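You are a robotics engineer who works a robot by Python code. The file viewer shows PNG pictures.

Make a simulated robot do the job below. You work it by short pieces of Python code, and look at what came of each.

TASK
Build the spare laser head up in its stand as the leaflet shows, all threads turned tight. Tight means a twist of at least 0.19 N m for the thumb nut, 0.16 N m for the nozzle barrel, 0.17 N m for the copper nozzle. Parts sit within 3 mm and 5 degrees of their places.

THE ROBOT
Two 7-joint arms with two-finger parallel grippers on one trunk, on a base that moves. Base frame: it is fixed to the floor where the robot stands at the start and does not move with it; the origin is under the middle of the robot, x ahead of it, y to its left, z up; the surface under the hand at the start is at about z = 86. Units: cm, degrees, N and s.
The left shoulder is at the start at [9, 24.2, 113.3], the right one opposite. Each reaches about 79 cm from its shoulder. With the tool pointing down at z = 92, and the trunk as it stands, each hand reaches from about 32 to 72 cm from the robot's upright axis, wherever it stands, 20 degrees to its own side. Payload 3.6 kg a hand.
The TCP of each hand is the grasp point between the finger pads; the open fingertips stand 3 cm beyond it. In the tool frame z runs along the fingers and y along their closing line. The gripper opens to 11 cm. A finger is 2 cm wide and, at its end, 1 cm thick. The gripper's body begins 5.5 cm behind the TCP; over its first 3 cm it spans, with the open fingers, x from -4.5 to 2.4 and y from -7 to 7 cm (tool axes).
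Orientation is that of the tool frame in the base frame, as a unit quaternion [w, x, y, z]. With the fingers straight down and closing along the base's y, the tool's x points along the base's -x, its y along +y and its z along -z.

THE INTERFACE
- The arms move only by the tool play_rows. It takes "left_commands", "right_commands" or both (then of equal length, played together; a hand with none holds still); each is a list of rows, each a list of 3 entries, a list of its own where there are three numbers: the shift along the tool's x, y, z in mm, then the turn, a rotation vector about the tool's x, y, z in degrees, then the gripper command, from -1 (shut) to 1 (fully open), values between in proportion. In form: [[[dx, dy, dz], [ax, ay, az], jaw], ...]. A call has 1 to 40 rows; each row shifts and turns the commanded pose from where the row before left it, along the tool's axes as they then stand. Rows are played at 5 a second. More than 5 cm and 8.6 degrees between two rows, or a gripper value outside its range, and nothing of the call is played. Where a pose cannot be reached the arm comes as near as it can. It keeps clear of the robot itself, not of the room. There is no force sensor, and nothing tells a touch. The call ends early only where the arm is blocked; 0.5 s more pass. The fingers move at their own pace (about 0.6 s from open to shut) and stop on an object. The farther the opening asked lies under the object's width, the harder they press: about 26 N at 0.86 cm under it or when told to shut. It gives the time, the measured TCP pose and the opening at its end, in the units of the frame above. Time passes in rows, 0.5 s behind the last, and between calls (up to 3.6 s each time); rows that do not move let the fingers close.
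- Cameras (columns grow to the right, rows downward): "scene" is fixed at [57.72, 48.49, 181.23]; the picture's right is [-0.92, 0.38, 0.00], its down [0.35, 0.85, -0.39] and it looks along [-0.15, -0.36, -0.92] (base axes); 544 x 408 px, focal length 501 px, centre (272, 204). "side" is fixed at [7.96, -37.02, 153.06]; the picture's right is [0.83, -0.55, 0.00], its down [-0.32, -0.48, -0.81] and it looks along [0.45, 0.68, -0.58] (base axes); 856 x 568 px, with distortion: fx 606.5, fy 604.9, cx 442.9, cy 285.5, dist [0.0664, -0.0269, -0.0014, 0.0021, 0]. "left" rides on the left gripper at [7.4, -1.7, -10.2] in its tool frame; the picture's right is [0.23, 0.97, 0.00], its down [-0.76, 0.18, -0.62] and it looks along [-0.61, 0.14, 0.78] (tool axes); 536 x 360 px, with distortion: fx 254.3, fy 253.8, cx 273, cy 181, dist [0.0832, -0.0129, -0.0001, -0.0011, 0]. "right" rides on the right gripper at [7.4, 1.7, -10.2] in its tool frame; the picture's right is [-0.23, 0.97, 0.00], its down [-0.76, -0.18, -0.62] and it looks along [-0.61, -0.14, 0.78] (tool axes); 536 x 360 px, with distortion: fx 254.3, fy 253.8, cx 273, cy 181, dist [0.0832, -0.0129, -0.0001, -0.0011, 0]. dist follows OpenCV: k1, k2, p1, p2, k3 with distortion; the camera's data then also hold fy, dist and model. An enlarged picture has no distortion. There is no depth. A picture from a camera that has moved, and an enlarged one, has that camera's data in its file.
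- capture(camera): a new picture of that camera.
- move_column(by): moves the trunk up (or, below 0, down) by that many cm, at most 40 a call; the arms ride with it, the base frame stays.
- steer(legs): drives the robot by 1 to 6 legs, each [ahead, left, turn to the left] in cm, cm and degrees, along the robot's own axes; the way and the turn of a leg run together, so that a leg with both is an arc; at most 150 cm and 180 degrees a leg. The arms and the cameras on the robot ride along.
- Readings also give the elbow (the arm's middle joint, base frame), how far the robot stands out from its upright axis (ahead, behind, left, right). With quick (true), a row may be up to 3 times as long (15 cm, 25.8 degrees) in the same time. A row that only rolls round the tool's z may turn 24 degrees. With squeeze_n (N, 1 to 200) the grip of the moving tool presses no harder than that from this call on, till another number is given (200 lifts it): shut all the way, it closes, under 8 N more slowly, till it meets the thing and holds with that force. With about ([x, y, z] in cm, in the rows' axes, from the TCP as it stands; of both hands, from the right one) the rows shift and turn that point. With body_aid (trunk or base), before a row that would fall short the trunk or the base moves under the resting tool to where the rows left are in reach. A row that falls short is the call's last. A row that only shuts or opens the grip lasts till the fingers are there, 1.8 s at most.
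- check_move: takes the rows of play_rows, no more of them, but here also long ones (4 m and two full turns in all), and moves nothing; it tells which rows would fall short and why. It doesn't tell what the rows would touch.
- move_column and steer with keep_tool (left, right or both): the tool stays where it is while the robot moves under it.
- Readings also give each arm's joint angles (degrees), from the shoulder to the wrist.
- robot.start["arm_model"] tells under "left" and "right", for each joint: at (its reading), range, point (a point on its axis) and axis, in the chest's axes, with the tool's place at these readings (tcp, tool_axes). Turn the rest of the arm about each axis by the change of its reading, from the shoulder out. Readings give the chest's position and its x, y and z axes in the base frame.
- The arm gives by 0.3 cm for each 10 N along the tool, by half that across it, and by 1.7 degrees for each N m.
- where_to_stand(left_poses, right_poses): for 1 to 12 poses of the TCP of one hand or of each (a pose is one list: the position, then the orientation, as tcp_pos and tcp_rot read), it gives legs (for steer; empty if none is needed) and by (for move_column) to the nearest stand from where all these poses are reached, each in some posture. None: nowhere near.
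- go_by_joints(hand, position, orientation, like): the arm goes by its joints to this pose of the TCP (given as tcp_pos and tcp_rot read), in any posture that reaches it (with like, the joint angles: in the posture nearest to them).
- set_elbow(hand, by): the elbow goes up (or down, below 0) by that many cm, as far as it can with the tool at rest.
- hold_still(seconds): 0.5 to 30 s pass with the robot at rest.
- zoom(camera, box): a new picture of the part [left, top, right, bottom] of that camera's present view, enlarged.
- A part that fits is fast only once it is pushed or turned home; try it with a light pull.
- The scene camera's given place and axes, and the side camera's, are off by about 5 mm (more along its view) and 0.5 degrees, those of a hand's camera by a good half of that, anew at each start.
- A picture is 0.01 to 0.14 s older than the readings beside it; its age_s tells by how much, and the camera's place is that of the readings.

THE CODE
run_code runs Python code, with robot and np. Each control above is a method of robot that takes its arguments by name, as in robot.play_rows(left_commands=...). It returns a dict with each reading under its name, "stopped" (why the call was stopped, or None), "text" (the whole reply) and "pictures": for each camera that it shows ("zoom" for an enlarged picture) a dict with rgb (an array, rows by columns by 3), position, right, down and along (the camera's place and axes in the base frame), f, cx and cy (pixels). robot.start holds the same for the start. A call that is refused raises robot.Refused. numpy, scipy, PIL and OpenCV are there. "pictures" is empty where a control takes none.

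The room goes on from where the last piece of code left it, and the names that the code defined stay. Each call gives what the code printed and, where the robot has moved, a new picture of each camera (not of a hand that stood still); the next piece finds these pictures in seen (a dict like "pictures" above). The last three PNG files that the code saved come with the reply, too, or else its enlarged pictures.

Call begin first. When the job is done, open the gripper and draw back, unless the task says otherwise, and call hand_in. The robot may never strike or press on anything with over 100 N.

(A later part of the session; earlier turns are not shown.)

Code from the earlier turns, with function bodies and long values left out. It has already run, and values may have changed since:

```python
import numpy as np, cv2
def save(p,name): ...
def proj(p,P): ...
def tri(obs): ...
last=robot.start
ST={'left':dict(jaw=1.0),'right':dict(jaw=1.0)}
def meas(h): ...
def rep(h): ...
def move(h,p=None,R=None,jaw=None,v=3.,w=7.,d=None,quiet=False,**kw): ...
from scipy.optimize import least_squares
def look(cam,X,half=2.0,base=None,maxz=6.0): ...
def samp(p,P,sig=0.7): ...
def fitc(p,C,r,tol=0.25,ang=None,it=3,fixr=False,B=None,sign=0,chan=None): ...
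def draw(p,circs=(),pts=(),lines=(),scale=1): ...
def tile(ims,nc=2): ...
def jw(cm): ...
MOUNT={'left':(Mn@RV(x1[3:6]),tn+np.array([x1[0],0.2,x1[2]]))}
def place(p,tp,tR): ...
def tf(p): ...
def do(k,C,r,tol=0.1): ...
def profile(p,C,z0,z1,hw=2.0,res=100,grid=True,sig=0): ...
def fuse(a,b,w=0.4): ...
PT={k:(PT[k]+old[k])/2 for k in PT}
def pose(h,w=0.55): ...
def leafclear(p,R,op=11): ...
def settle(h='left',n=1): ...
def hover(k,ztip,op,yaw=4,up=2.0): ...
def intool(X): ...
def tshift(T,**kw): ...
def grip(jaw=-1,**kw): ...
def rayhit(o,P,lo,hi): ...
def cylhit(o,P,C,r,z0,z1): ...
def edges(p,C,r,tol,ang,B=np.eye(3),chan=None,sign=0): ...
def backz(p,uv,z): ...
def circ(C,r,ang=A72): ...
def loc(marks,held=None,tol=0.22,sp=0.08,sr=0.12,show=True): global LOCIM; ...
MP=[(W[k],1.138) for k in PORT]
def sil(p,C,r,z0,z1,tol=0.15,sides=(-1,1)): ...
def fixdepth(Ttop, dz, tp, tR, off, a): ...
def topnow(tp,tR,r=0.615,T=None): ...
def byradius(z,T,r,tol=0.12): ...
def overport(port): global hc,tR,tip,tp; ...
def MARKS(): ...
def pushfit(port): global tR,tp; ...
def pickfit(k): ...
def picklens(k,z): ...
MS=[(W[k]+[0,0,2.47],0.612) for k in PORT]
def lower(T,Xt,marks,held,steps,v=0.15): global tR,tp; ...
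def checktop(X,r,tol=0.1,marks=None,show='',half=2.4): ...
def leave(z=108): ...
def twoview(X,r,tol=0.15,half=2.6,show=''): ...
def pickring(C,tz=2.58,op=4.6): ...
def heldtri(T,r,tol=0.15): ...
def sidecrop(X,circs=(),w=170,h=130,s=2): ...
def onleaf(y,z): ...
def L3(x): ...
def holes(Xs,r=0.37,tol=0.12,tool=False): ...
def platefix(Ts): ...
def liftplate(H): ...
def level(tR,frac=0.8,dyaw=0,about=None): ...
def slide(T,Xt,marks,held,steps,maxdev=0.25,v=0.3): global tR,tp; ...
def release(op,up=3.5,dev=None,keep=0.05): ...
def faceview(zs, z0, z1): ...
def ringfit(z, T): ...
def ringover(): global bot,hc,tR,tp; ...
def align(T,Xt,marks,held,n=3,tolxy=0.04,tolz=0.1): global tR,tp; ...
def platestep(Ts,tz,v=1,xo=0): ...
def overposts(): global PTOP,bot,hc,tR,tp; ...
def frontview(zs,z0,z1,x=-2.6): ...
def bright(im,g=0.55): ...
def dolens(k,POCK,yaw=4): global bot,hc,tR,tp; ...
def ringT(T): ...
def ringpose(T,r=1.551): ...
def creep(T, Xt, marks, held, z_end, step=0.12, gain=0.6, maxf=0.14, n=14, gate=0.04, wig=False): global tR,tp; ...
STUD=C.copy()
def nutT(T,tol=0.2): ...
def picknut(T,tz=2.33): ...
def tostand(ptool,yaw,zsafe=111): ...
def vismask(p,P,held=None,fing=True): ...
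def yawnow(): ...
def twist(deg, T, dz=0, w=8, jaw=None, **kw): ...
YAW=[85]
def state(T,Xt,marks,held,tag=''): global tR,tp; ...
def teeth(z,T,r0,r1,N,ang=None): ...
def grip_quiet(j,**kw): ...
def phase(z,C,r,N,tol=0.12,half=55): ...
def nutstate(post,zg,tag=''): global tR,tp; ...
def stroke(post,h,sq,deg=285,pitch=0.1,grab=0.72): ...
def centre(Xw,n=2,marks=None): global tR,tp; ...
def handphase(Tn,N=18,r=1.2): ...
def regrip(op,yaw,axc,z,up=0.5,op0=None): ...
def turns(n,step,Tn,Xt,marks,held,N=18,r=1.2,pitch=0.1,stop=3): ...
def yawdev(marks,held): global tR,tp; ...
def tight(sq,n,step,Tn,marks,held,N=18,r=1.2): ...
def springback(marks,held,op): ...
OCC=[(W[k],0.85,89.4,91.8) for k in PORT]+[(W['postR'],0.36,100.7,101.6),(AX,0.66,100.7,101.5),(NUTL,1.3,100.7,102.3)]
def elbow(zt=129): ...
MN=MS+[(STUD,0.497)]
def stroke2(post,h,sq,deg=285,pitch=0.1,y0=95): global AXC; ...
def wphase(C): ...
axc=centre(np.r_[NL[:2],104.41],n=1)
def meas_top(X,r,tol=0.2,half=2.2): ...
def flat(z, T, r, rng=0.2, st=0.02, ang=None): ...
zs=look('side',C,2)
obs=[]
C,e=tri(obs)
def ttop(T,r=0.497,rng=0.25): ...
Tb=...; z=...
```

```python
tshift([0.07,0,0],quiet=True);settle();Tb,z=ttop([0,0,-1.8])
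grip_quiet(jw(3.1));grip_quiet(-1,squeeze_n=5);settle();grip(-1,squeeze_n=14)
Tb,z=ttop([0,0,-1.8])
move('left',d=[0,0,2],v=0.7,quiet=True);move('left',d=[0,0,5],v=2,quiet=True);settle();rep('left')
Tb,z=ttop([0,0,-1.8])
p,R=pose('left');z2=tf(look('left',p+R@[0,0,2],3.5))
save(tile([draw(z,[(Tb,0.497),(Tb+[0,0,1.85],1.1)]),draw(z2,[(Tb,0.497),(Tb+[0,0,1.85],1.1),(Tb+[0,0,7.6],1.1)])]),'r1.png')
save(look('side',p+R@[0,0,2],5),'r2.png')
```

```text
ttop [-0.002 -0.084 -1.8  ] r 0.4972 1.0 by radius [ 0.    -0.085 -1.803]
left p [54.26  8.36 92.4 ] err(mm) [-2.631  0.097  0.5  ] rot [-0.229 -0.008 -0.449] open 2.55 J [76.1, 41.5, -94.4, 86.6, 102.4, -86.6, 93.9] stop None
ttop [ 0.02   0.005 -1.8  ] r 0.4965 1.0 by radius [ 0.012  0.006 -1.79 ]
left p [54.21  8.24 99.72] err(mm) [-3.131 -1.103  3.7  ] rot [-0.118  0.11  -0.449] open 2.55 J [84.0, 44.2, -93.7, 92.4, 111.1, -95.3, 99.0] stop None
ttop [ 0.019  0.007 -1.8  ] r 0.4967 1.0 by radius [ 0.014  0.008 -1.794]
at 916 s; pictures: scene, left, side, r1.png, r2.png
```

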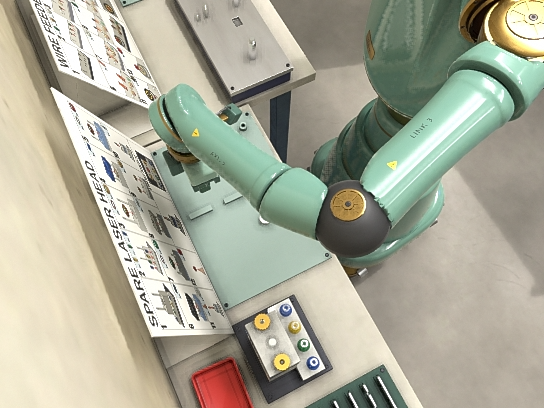

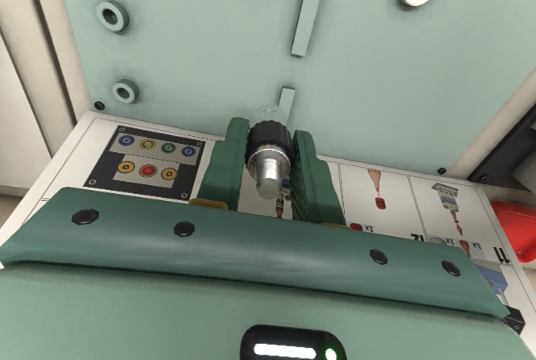

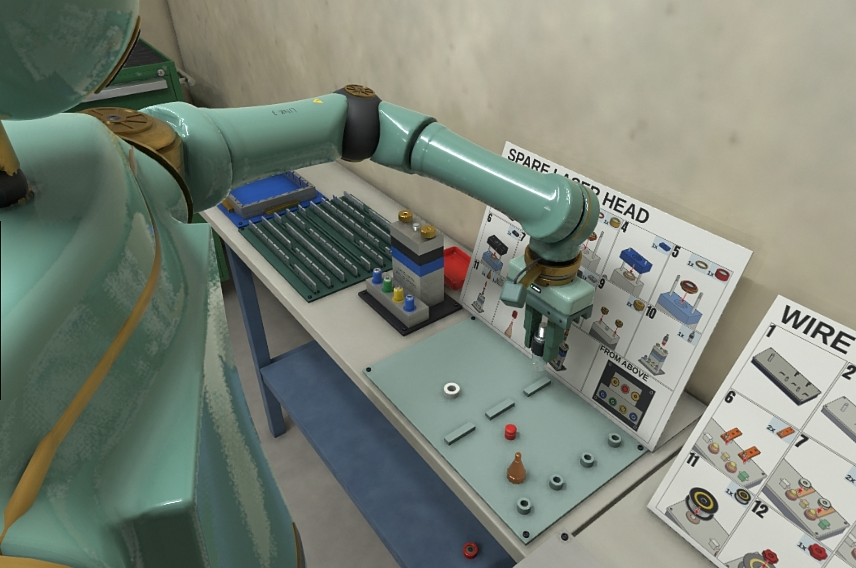

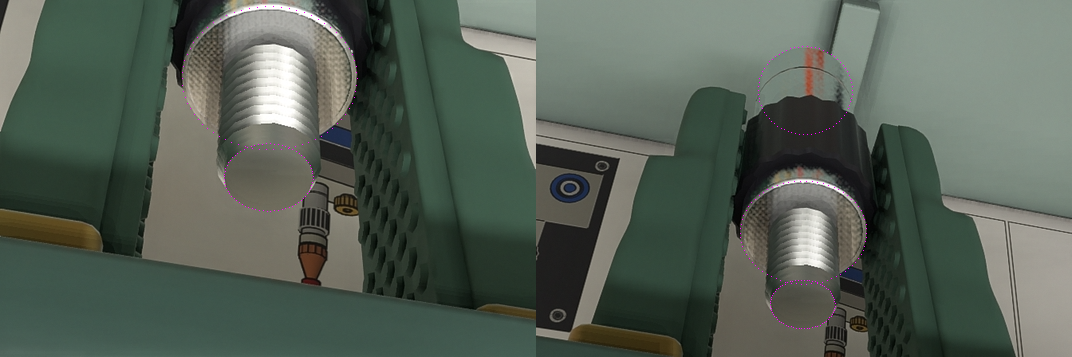

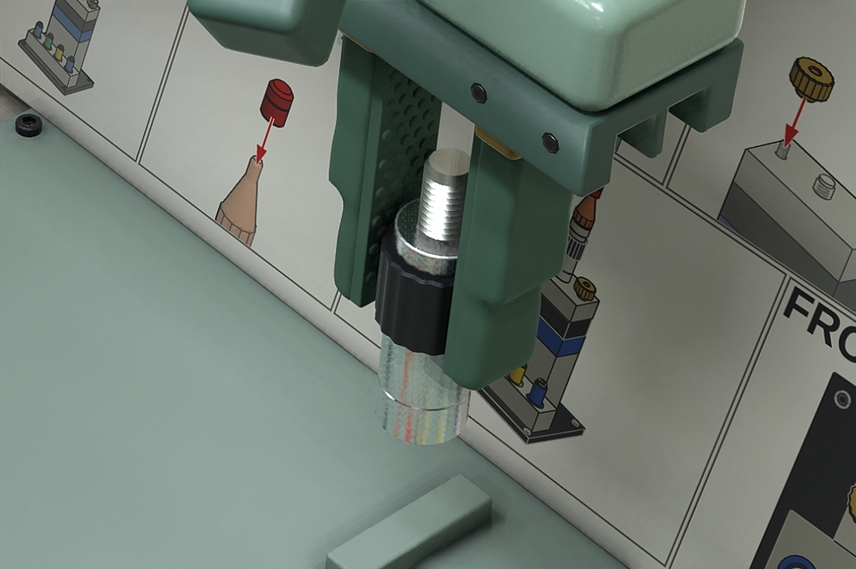

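```python
TBtop=np.array([0.016,0.007,-1.795]);TBbot=np.array([0.02,0.0,5.8])
heldB=[(TBbot,1.15,0.0,5.85),(TBbot,1.38,0.6,2.9),(TBbot,0.62,-1.8,0.1)]
tostand(np.r_[STUD[:2],STUD[2]+5.8+1.5],92,zsafe=113);YAW[0]=92;elbow()
tp,tR=loc(MN+MP,heldB);print(tp+tR@TBbot-STUD,tR[:,2])
zs=look('side',STUD+[0,0,3.5],5);z=place(look('left',STUD+[0,0,1],3),tp,tR)
B=tp+tR@TBbot
save(draw(zs,[(B,1.1),(STUD,0.497),(tp+tR@TBtop,0.497)]),'r1.png');save(draw(z,[(B,1.1),(STUD,0.497)],scale=2),'r2.png')
```

```text
left p [ 53.56  40.12 109.08] err(mm) [-0.623 -0.147  1.152] rot [-0.247  0.239 -0.379] open 2.55 J [95.0, 85.5, -92.0, 92.1, 124.8, -108.0, 150.3] stop None
loc [ 53.547  40.173 109.043] d [-0.047  0.041  0.015 -0.051 -0.174 -0.086] n 383 med mm 0.066 dev from cmd mm [-0.754  0.382  0.786]
[-0.071 -0.001  1.579] [ 0.001 -0.003 -1.   ]
at 925 s; pictures: scene, left, side, r1.png, r2.png
```

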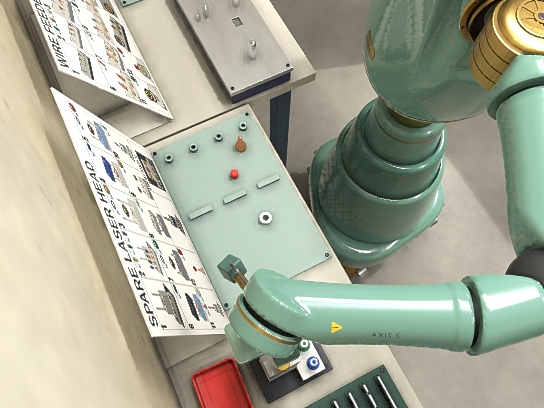

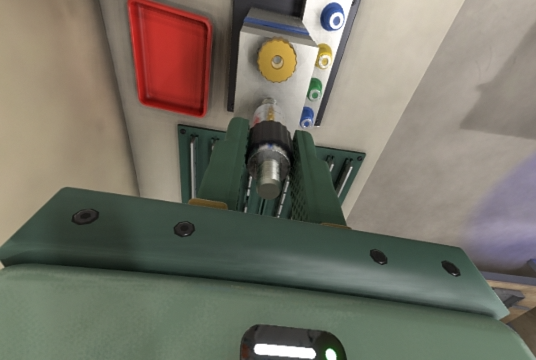

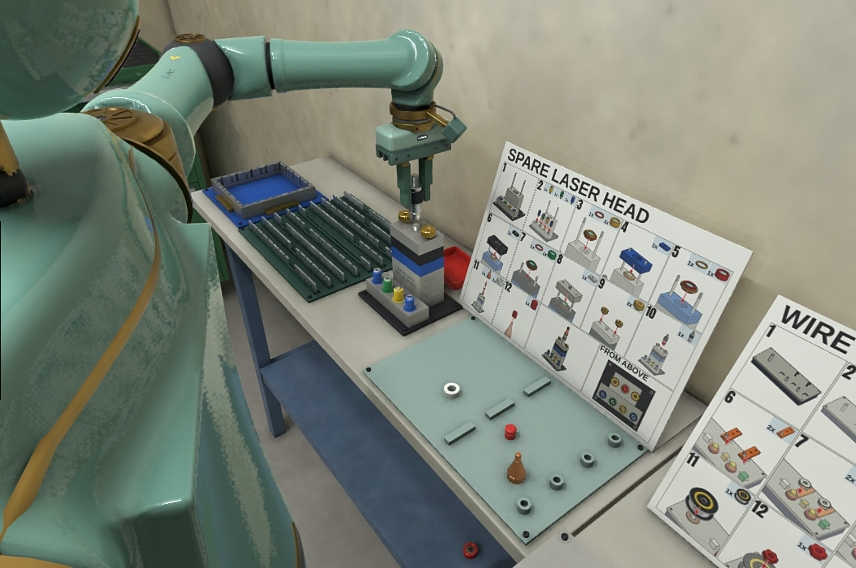

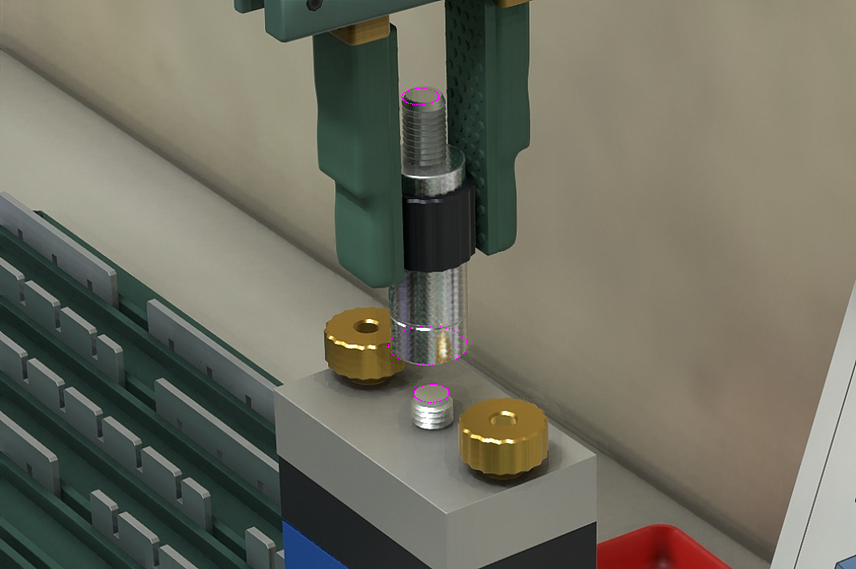

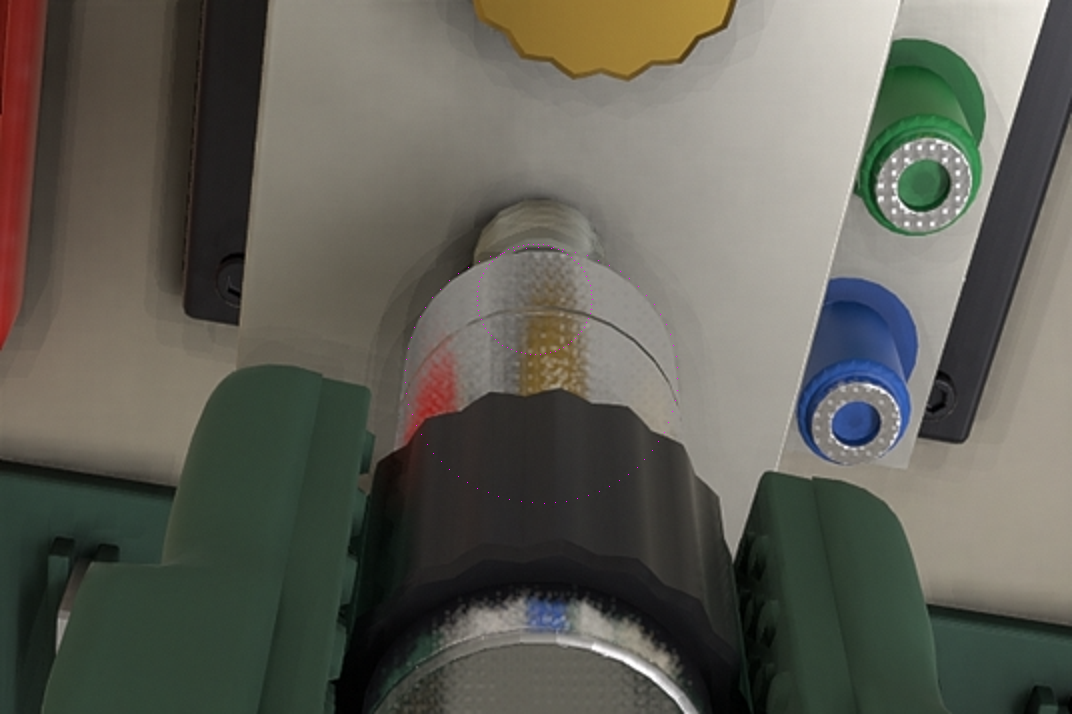

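```python
twist(17,np.zeros(3),0,w=8);settle()
MK=MS+MP
align(TBbot,STUD+[0,0,0.6],MK,heldB,n=2)
zs=look('side',STUD+[0,0,2],3);B=tp+tR@TBbot
print('side offsets barrel',sil(zs,B,1.1,B[2]+0.1,B[2]+0.6)[0],'stud',sil(zs,STUD,0.58,100.9,101.3)[0],'tilt',tR[:,2])
res=creep(TBbot,STUD,MK,heldB,z_end=-0.6,step=0.12,maxf=0.12,n=16)
zs=look('side',STUD+[0,0,2],3);B=tp+tR@TBbot
save(draw(zs,[(B,1.1),(STUD,0.497),(tp+tR@TBtop,0.497)]),'r1.png')
```

```text
off [-0.102 -0.03   1.03 ]
  off [-0.05  -0.011  0.016]
  off [-0.039 -0.004  0.026]
side offsets barrel [-0.988  1.169] stud [-0.574  0.613] tilt [ 0.002 -0.003 -1.   ]
  at [-0.039 -0.005  0.626] load mm 0.00
  at [0.074 0.006 0.203] load mm 0.02
  at [0.013 0.034 0.103] load mm 0.19
  at [-0.036 -0.003 -0.074] load mm -0.38
  at [-0.027 -0.002 -0.158] load mm -0.01
  at [-0.07  -0.009 -0.282] load mm -0.05
  at [-0.067 -0.003 -0.272] load mm 1.24
  resistance
at 934 s; pictures: scene, left, side, r1.png
```

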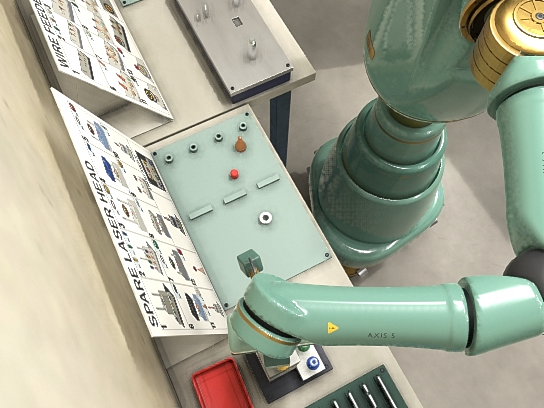

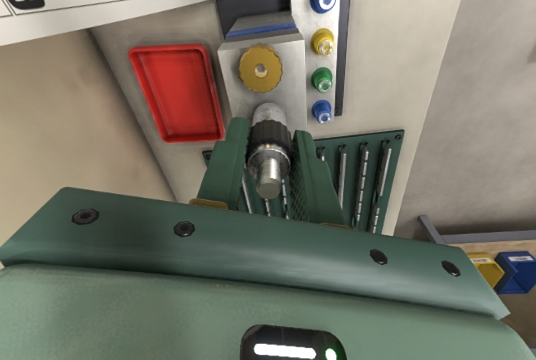

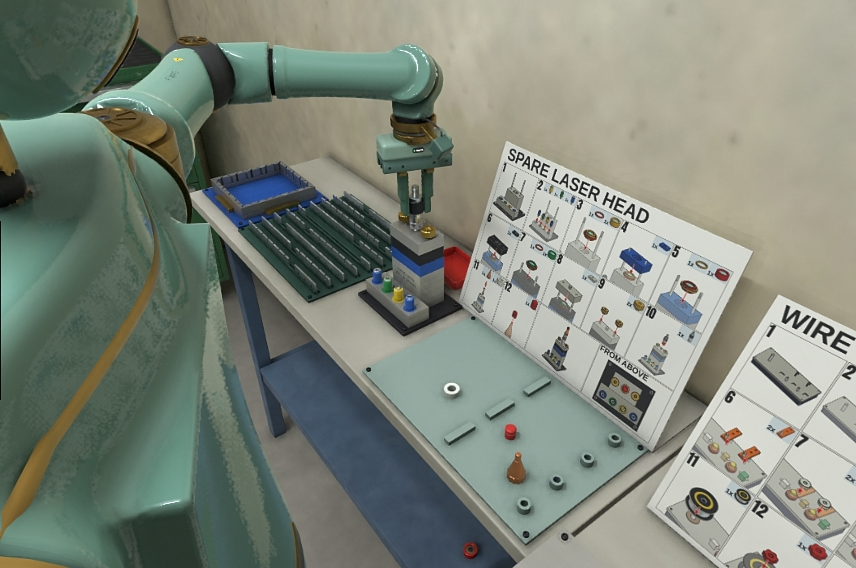

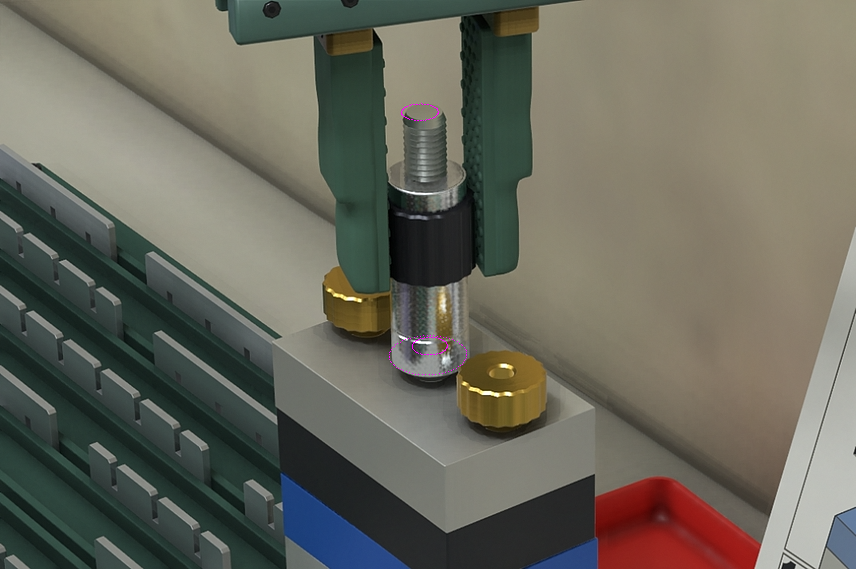

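```python
ttop(TBtop)
for i in range(3):
    twist(55,np.zeros(3),0,w=8);move('left',d=[0,0,-0.175*55/360],quiet=True);settle()
    state(TBbot,STUD,MK,heldB);ttop(TBtop,rng=0.12)
zs=look('side',STUD+[0,0,2],3);B=tp+tR@TBbot
save(draw(zs,[(B,1.1),(STUD,0.497),(tp+tR@TBtop,0.497)]),'r1.png')
```

```text
ttop [ 0.04   0.004 -1.795] r 0.4952 1.0 by radius [ 0.013  0.009 -1.763]
 yaw 20 at [-0.078 -0.026 -0.291] dev mm [-2.377 -0.362  2.991] rot [-0.02  -0.3   -0.643] op 2.54 J7 76.5
ttop [ 0.038  0.001 -1.795] r 0.4944 1.0 by radius [-0.001  0.009 -1.75 ]
 yaw -35 at [-0.024 -0.027 -0.381] dev mm [-1.631 -0.678  2.361] rot [ 0.1   -0.074 -0.665] op 2.54 J7 21.5
ttop [ 0.039  0.    -1.795] r 0.4955 1.0 by radius [ 0.016  0.005 -1.769]
 yaw -90 at [-0.052 -0.028 -0.365] dev mm [-2.238 -0.814  2.786] rot [ 0.141 -0.235 -0.188] op 2.54 J7 -32.9
ttop [ 0.04  -0.001 -1.795] r 0.4941 1.0 by radius [-0.003  0.008 -1.744]
at 941 s; pictures: scene, left, side, r1.png
```

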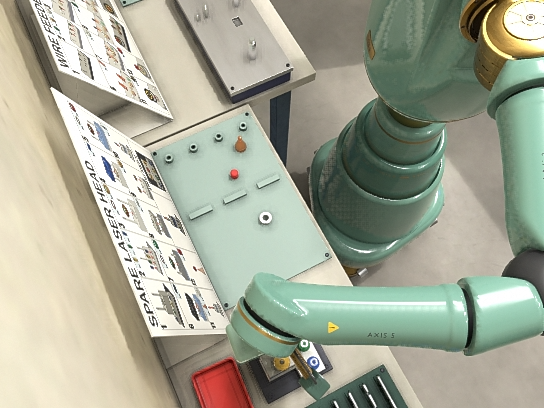

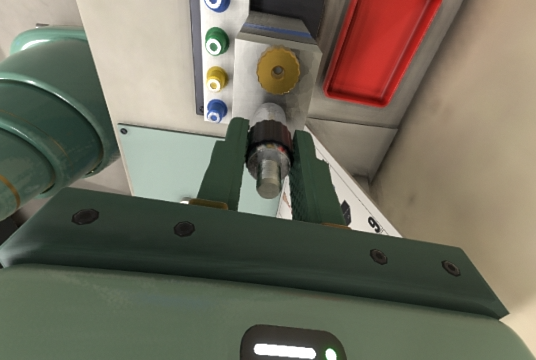

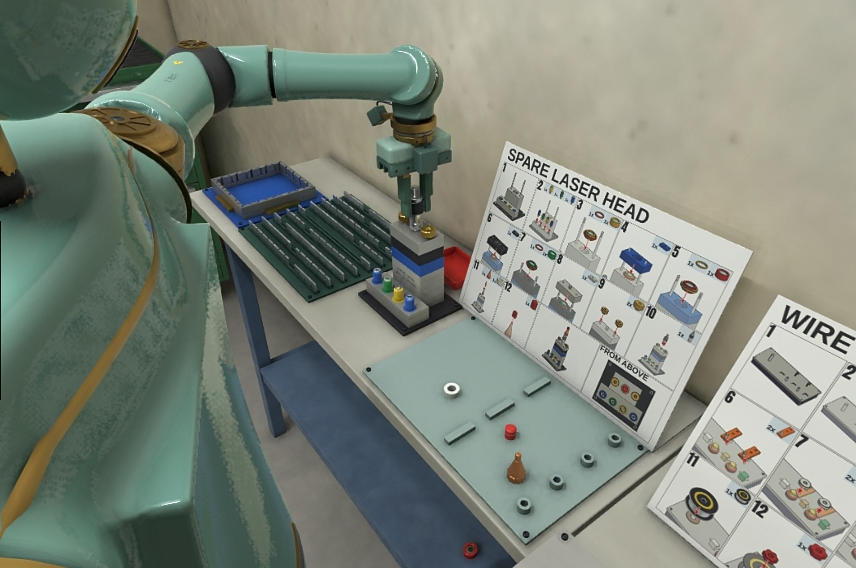

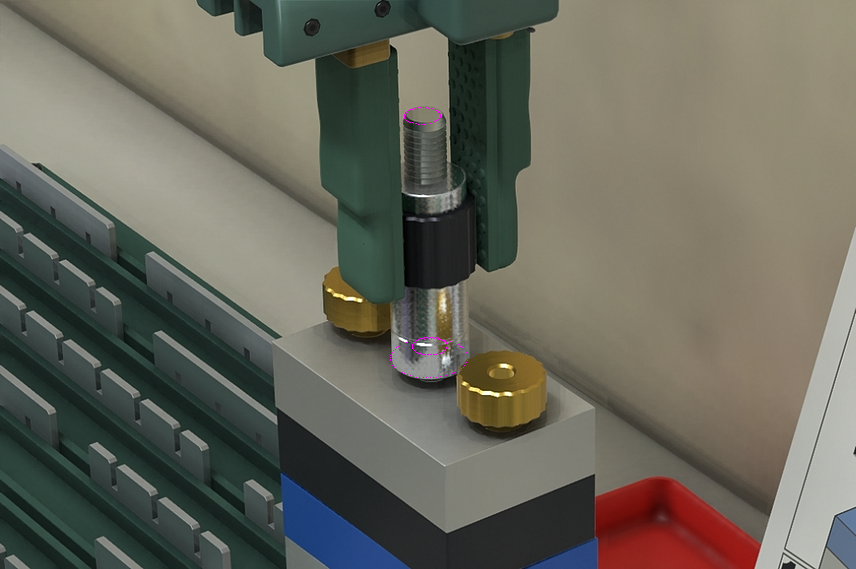

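```python
def sidetop(X,r=0.497):
    # height of a flat top on the known axis, from the side camera
    zs=look('side',X,2);C,r_,f=flat(zs,np.array(X,float),r,0.4,0.03)
    d=C-zs['position'];s=((np.array(X)-zs['position'])[:2]@d[:2])/(d[:2]@d[:2]);P=zs['position']+s*d
    return P,f
BT=np.r_[STUD[:2],108.9]
print(sidetop(BT))
move('left',d=[-0.06,-0.02,0.04],quiet=True)
twist(95,np.zeros(3),0,w=8);move('left',d=[0,0,-0.175*95/360],quiet=True);settle();print(sidetop(BT));rep('left')
move('left',d=[0,0,0.3],v=0.15,quiet=True);settle();print('pull',sidetop(BT));rep('left');ttop(TBtop,rng=0.15)
move('left',d=[0,0,-0.15],v=0.15,quiet=True);settle();print(sidetop(BT))
save(look('side',STUD+[0,0,2],3),'r1.png')
```

```text
(array([ 53.642,  40.123, 108.899]), 1.0)
(array([ 53.643,  40.123, 108.85 ]), 1.0)
left p [ 53.55  40.12 106.96] err(mm) [-1.604 -0.14   1.449] rot [-0.114  0.005 -0.502] open 2.54 J [73.8, 85.2, -72.6, 92.2, 121.6, -105.5, -127.8] stop None
pull (array([ 53.647,  40.12 , 108.866]), 1.0)
left p [ 53.56  40.12 106.97] err(mm) [-1.504 -0.14  -1.451] rot [ 0.01   0.229 -0.387] open 2.54 J [73.9, 85.0, -72.6, 92.1, 121.7, -105.9, -127.4] stop None
ttop [ 0.029 -0.002 -1.795] r 0.4936 1.0 by radius [-0.021  0.008 -1.736]
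(array([ 53.617,  40.138, 108.865]), 1.0)
at 946 s; pictures: scene, left, side, r1.png
```

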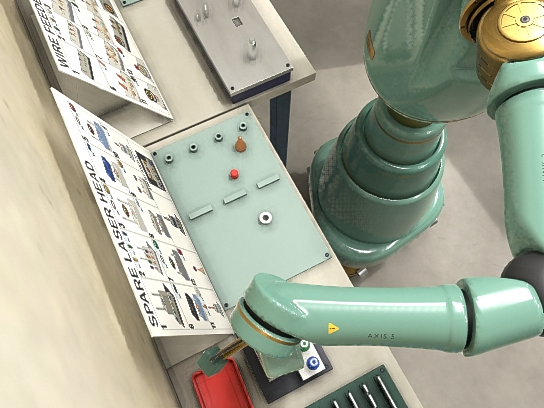

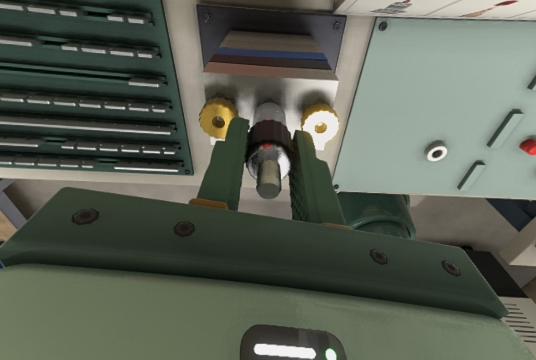

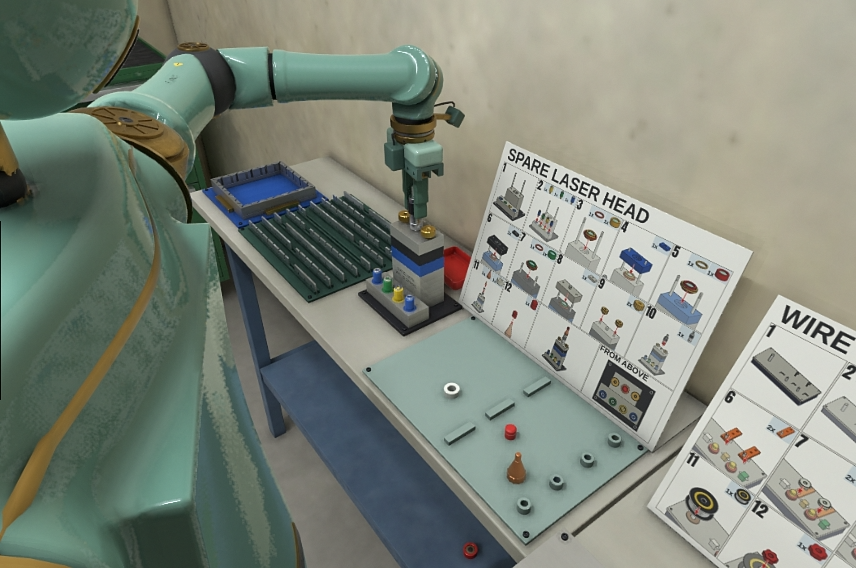

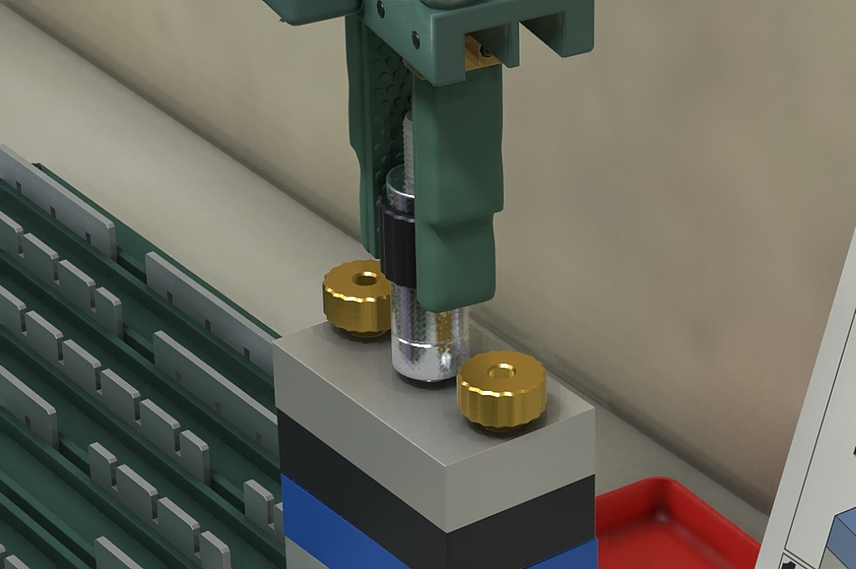

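```python
def bar_occ(ztop): return [(STUD,1.15,ztop-7.6,ztop-1.85),(STUD,1.38,ztop-4.7,ztop-2.4),(STUD,0.62,ztop-1.9,ztop)]
OCC0=list(OCC)
def stroke(ztop,dzt,op,sq,total=280,pitch=0.175,seg=4,y0=92,mk=None):
    global axc
    grip_quiet(jw(op),squeeze_n=200)
    twist(YAW[0]-75,np.zeros(3),0,w=20);settle()
    axc=centre(np.r_[STUD[:2],ztop-dzt],n=1,marks=mk or MK)
    twist(75-y0,np.zeros(3),0,w=10);move('left',axc,quiet=True)
    grip_quiet(-1,squeeze_n=sq);settle()
    for i in range(seg):
        twist(total/seg,np.zeros(3),0,w=12);move('left',d=[0,0,-pitch*total/seg/360],quiet=True)
    settle();rep('left')
OCC[:]=OCC0+bar_occ(108.86)
stroke(108.86,1.8,3.3,12);P,f=sidetop(np.r_[STUD[:2],108.72]);print(P,f)
stroke(108.72,1.8,3.3,12);P,f=sidetop(np.r_[STUD[:2],108.59]);print(P,f)
save(look('side',STUD+[0,0,2],3),'r1.png')
```

```text
centred [-0.022  0.042  0.081] bias [-0.16   0.055  0.155]
left p [ 53.6   40.05 106.82] err(mm) [-1.819 -0.299  0.509] rot [ 0.114 -0.008 -0.49 ] open 2.61 J [55.9, 83.7, -53.8, 91.6, 120.2, -107.3, -130.0] stop None
[ 53.591  40.153 108.497] 1.0
centred [ 0.055 -0.067 -0.03 ] bias [-0.026 -0.065  0.146]
left p [ 53.56  40.16 106.72] err(mm) [-0.884 -0.401  0.826] rot [-0.114  0.008 -0.833] open 2.6 J [47.1, 83.1, -44.6, 91.7, 119.6, -107.9, -130.2] stop None
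[ 53.548  40.179 108.392] 1.0
at 979 s; pictures: scene, left, side, r1.png
```

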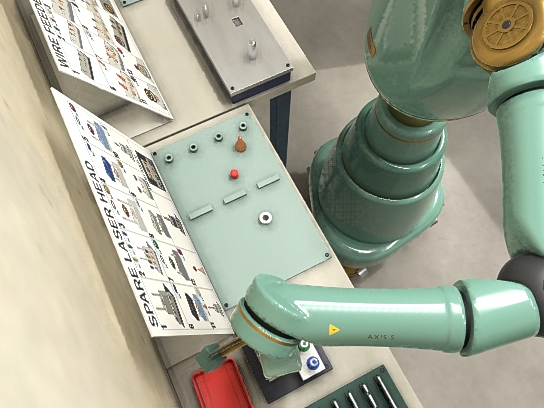

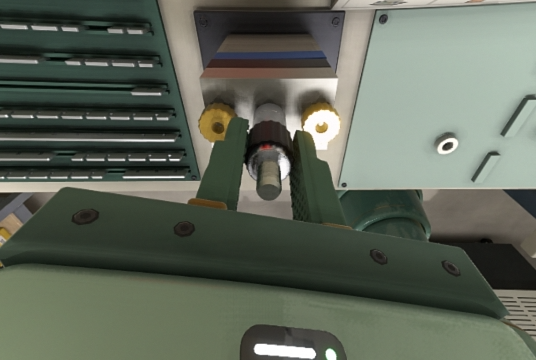

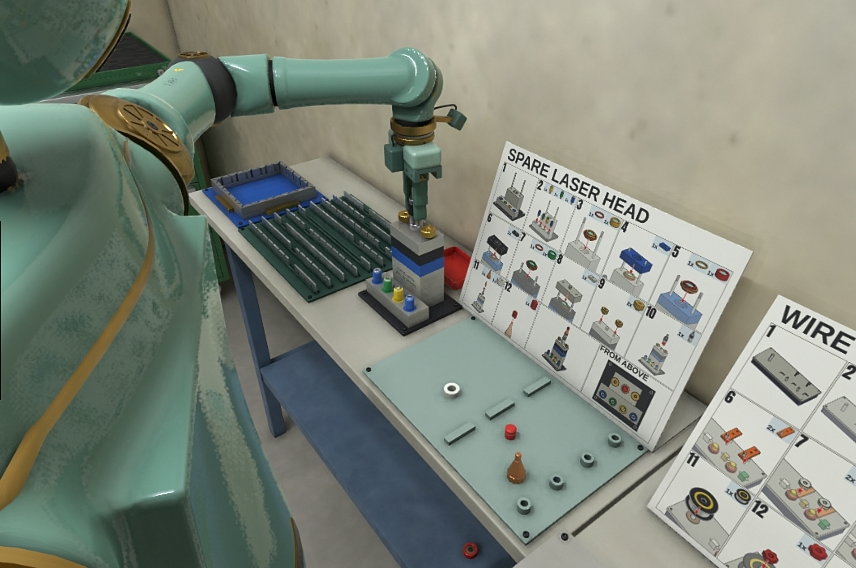

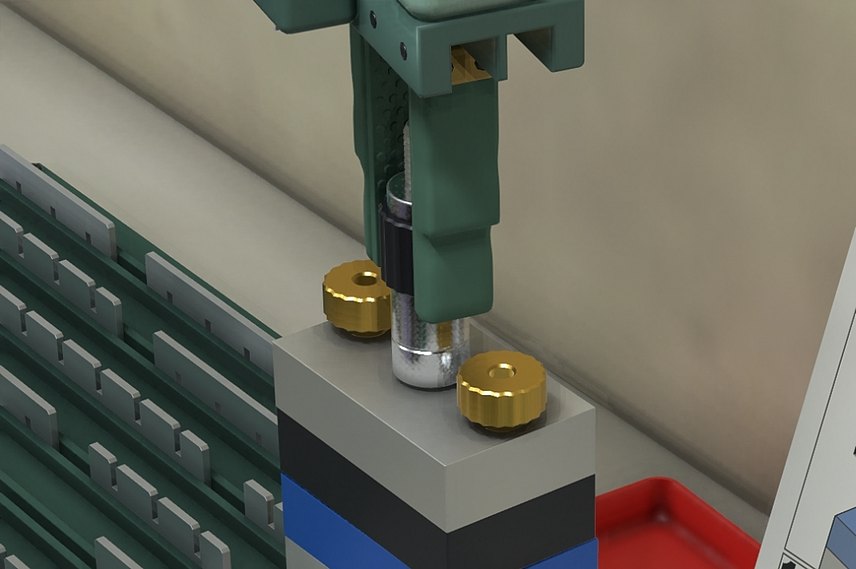

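```python
grip_quiet(jw(4.2),squeeze_n=200);twist(YAW[0]-75,np.zeros(3),0,w=20);settle();elbow(129)
axc=centre(np.r_[STUD[:2],108.59-1.8],n=1,marks=MK)
P,f=sidetop(np.r_[STUD[:2],108.59]);print(P,f)
tp,tR=loc(MK);z=place(look('left',P,2),tp,tR);C,r_,f=flat(z,P,0.497);zs=look('side',P,2);print(C,r_,tri([(z,*proj(z,C)),(zs,*proj(zs,P))]))
zs=look('side',STUD,2);save(profile(zs,STUD,99.5,109.5,hw=2,res=90),'r1.png')
z=place(look('left',P-[0,0,3.2],2.2),tp,tR);save(draw(z,[(P-[0,0,2.45],1.33),(P-[0,0,4.65],1.33),(P-[0,0,1.85],1.1)],scale=2),'r2.png');rep('left')
```

```text
elbow [26.3, 49.55, 128.87] [80.1, 84.6, -81.9, 91.2, 120.3, -101.6, 130.1]
centred [-0.047 -0.05   0.003] bias [-0.096 -0.129  0.156]
[ 53.645  40.121 108.634] 1.0
loc [ 53.576  40.084 106.793] d [-0.084 -0.062  0.15  -0.118 -0.304 -0.133] n 424 med mm 0.082 dev from cmd mm [-1.198 -1.542  1.581]
[ 53.526  40.109 108.634] 0.4942785983430605 (array([ 53.536,  39.986, 108.74 ]), [0.02988395626011599, 0.029883956260120588])
left p [ 53.63  40.07 106.65] err(mm) [-0.653 -1.686  0.146] rot [-0.161  0.021 -0.687] open 4.19 J [79.9, 84.5, -82.0, 91.1, 120.2, -101.4, 129.9] stop None
at 986 s; pictures: scene, left, side, r1.png, r2.png
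```

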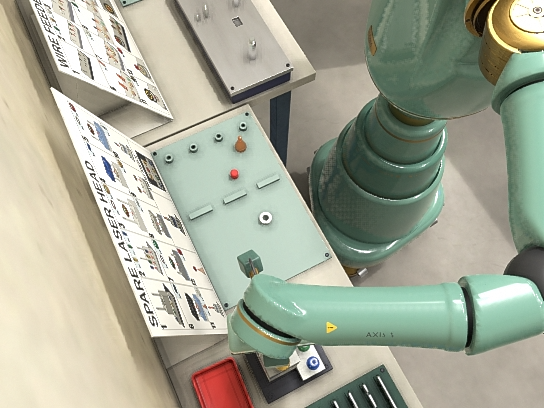

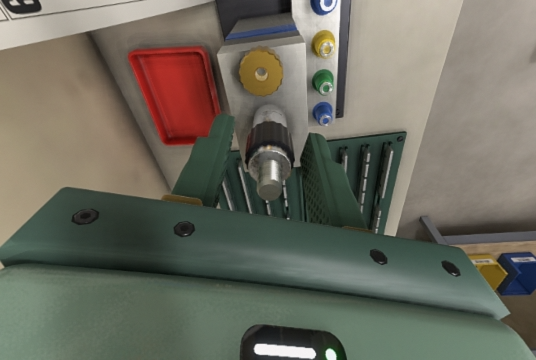

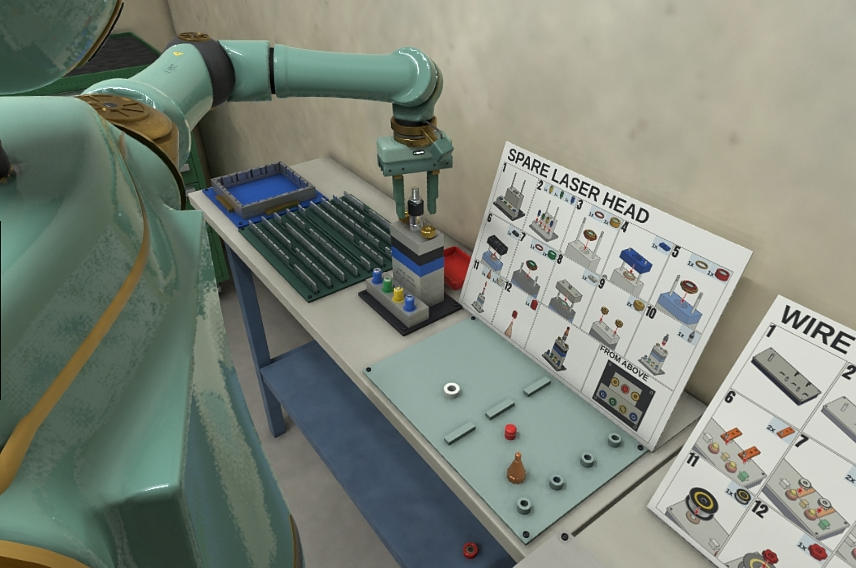

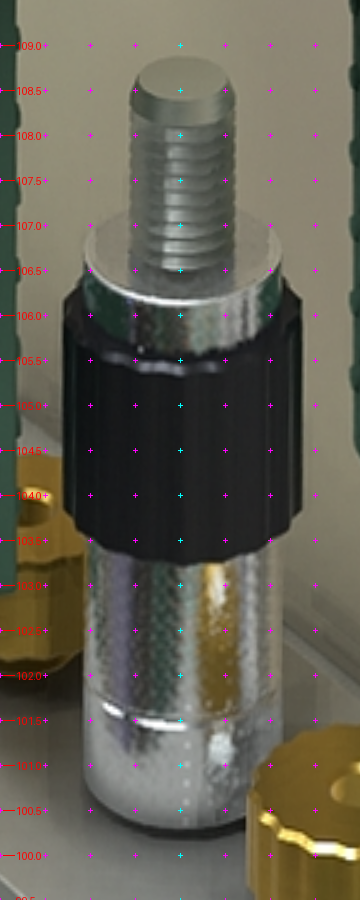

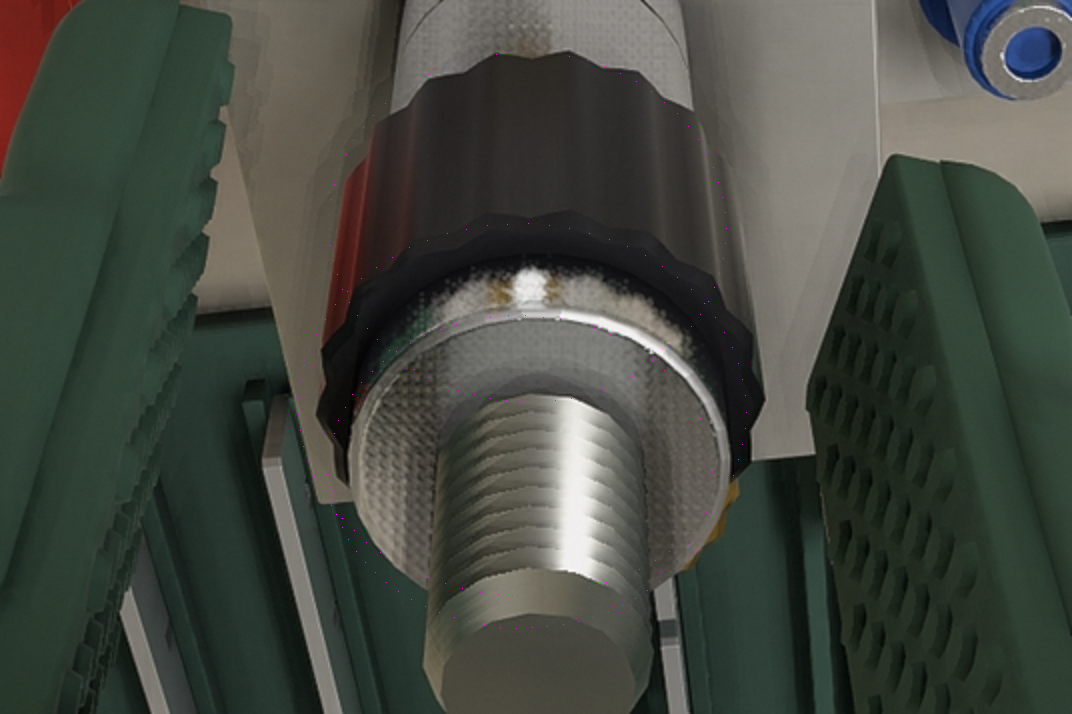

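```python
def phase2(z,C,r,N,tol=0.14,half=42,chan=(1,1,1),sign=1,full=False):
    C=np.array(C,float);az=np.degrees(np.arctan2(*(C-z['position'])[1::-1]))
    az+=180  # the side that faces the camera
    ang=az+np.arange(-half,half,0.5)
    E=backz(z,edges(z,C,r,tol,ang,chan=list(chan),sign=sign),C[2]);rr=np.linalg.norm(E[:,:2]-C[:2],axis=1);t=np.radians(ang)
    A=np.stack([np.cos(N*t),np.sin(N*t),np.ones_like(t),np.cos(t),np.sin(t)],1)
    s=least_squares(lambda x:A@x-rr,[0,0,r,0,0],loss='cauchy',f_scale=0.02).x
    return (np.degrees(np.arctan2(s[1],s[0]))/N)%(360/N),np.hypot(s[0],s[1])
Tt,z=ttop([0,0,-1.84])
p,R=pose('left');z=tf(look('left',p+R@(Tt+[0,0,4]),1.9))
for N in range(14,23): print(N,np.round(phase2(z,Tt+[0,0,4.68],1.31,N),3))
def centre_top(Tz,r=0.497,n=2,tol=0.035):
    B=[]
    for i in range(n+1):
        p,R=pose('left');z=tf(look('left',p+R@np.array([0,0,Tz]),2.0));C,r_,f=flat(z,np.array([0,0,Tz]),r,0.3)
        B.append(ST['left']['p']+ST['left']['R']@[C[0],C[1],0])
        if i==n or np.linalg.norm(C[:2])<tol: break
        move('left',np.mean(B,0),quiet=True);settle()
    print('centre_top',C,round(r_,4));return C
def start_stroke(ztop,dzt,op,y0=92,r=0.497):
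    grip_quiet(jw(op),squeeze_n=200)
    if abs(YAW[0]-75)>1: twist(YAW[0]-75,np.zeros(3),0,w=20);settle()
    tp,tR=loc(MK,show=False);dz=ztop-dzt-tp[2]
    if abs(dz)>0.06: move('left',d=[0,0,dz],quiet=True);settle();tp,tR=loc(MK,show=False)
    Tz=tp[2]-ztop
    if y0!=75: twist(75-y0,np.zeros(3),0,w=10);settle()
    return centre_top(Tz,r)
def run(total,sq,pitch,seg=4):
    grip_quiet(-1,squeeze_n=sq);settle()
    for i in range(seg):
        twist(total/seg,np.zeros(3),0,w=12);move('left',d=[0,0,-pitch*total/seg/360],quiet=True)
    settle();rep('left')
def bphase(Tt,N):
    p,R=pose('left');z=tf(look('left',p+R@(Tt+[0,0,4]),1.9));return phase2(z,Tt+[0,0,4.68],1.31,N)
Tt=start_stroke(108.63,1.8,3.3);run(280,12,0.15)
grip_quiet(jw(3.4),squeeze_n=200);twist(YAW[0]-75,np.zeros(3),0,w=20);settle()
P,f=sidetop(np.r_[STUD[:2],108.52]);print(P,f)
```

```text
ttop [-0.008  0.043 -1.84 ] r 0.4948 1.0 by radius [-0.041  0.051 -1.801]
14 [22.409  0.011]
15 [20.73   0.018]
16 [18.732  0.023]
17 [16.833  0.027]
18 [15.232  0.026]
19 [13.946  0.022]
20 [12.571  0.015]
21 [10.557  0.006]
22 [3.597 0.004]
centre_top [ 0.12  -0.006 -1.79 ] 0.4926
left p [ 53.45  40.11 106.76] err(mm) [-1.382 -0.793  1.506] rot [ 0.008  0.114 -0.604] open 2.6 J [62.5, 84.0, -63.0, 91.3, 119.6, -104.3, -131.5] stop None
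[ 53.638  40.126 108.528] 1.0
at 1005 s; pictures: scene, left, side, 5412_zoom.png, 5416_zoom.png, 5434_zoom.png
```

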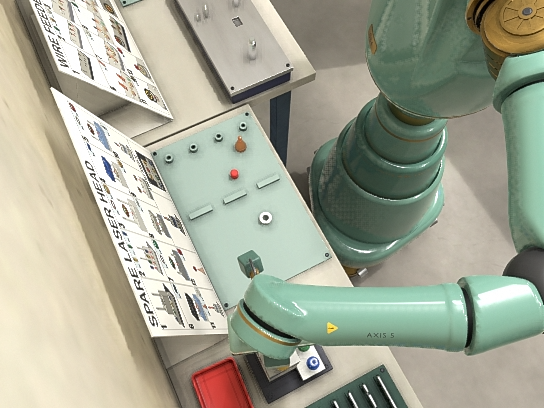

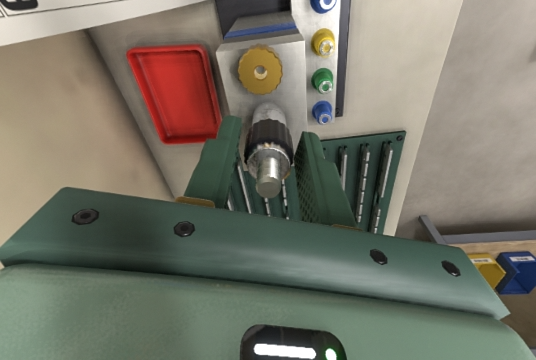

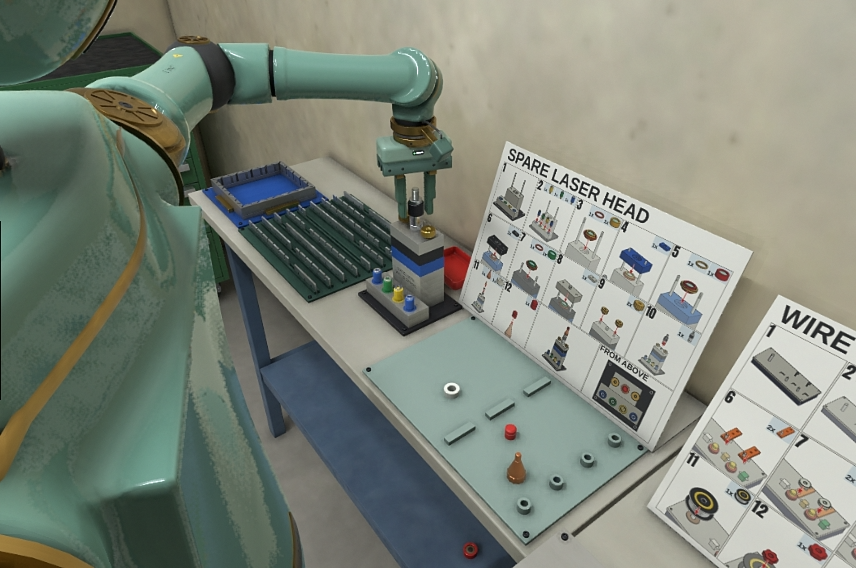

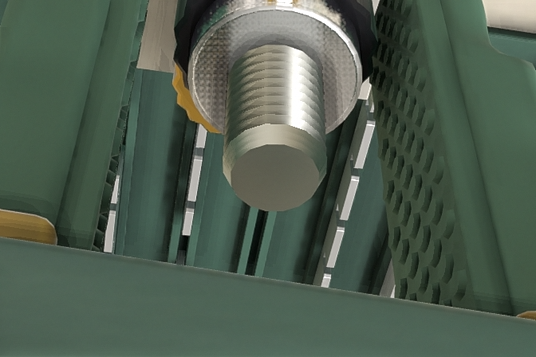

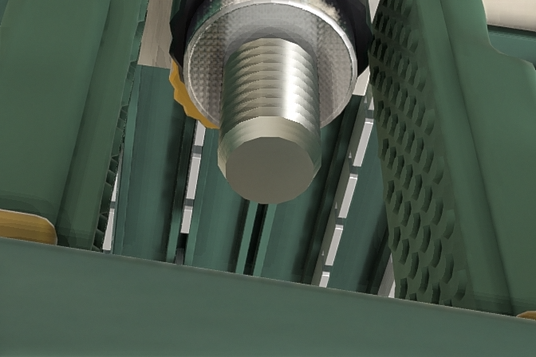

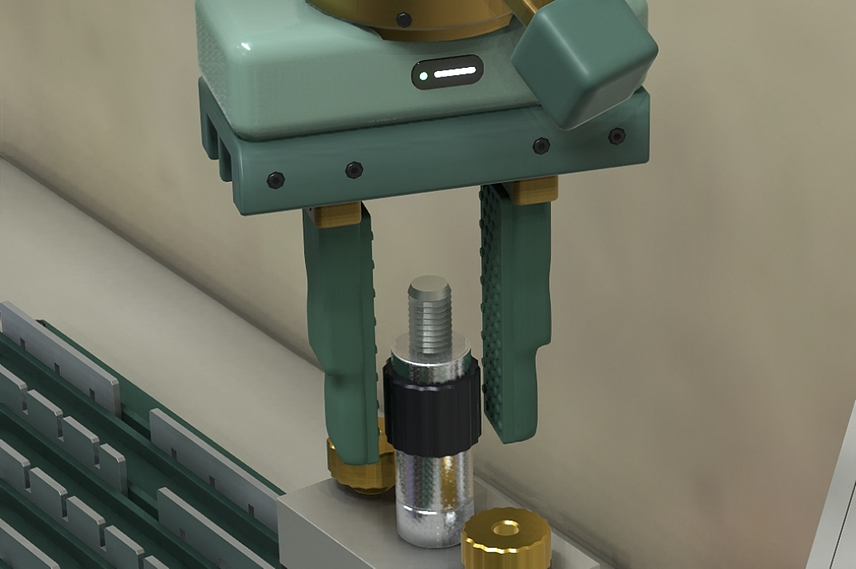

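```python
def watch(n,step,Tt,pitch,phf,N=18,stop=2.5):
    per=360/N;p0=phf(Tt,N)[0]
    for i in range(n):
        twist(step,np.zeros(3),0,w=8)
        if i%3==2: move('left',d=[0,0,-pitch*3*step/360],quiet=True)
        settle();ph=phf(Tt,N);dp=(ph[0]-p0+per/2)%per-per/2;p0=ph[0]
        print('yaw',YAW[0],'slip %.1f (%.3f)'%(dp,ph[1]),last['left_opening'],meas('left')[0]-ST['left']['p'])
        if abs(dp)>stop: return True
    return False
Tt=start_stroke(108.53,1.8,3.3,y0=90)
grip_quiet(-1,squeeze_n=12);settle();Tt,z=ttop([0,0,Tt[2]])
s=watch(9,31,Tt,0.15,bphase);print(s);rep('left')
```

```text
centre_top [ 0.011 -0.026 -1.804] 0.4933
ttop [ 0.055 -0.009 -1.804] r 0.4897 1.0 by radius [-0.054  0.013 -1.674]
yaw 59.0 slip -9.5 (0.026) 2.6 [ 0.112 -0.019  0.171]
True
left p [ 53.7   40.17 106.78] err(mm) [ 1.118 -0.193  1.706] rot [-0.1   -0.056 -0.69 ] open 2.6 J [64.0, 84.0, -65.3, 90.9, 119.0, -102.6, 114.4] stop None
at 1011 s; pictures: scene, left, side, 5455_zoom.png, 5457_zoom.png, 5461_zoom.png
```

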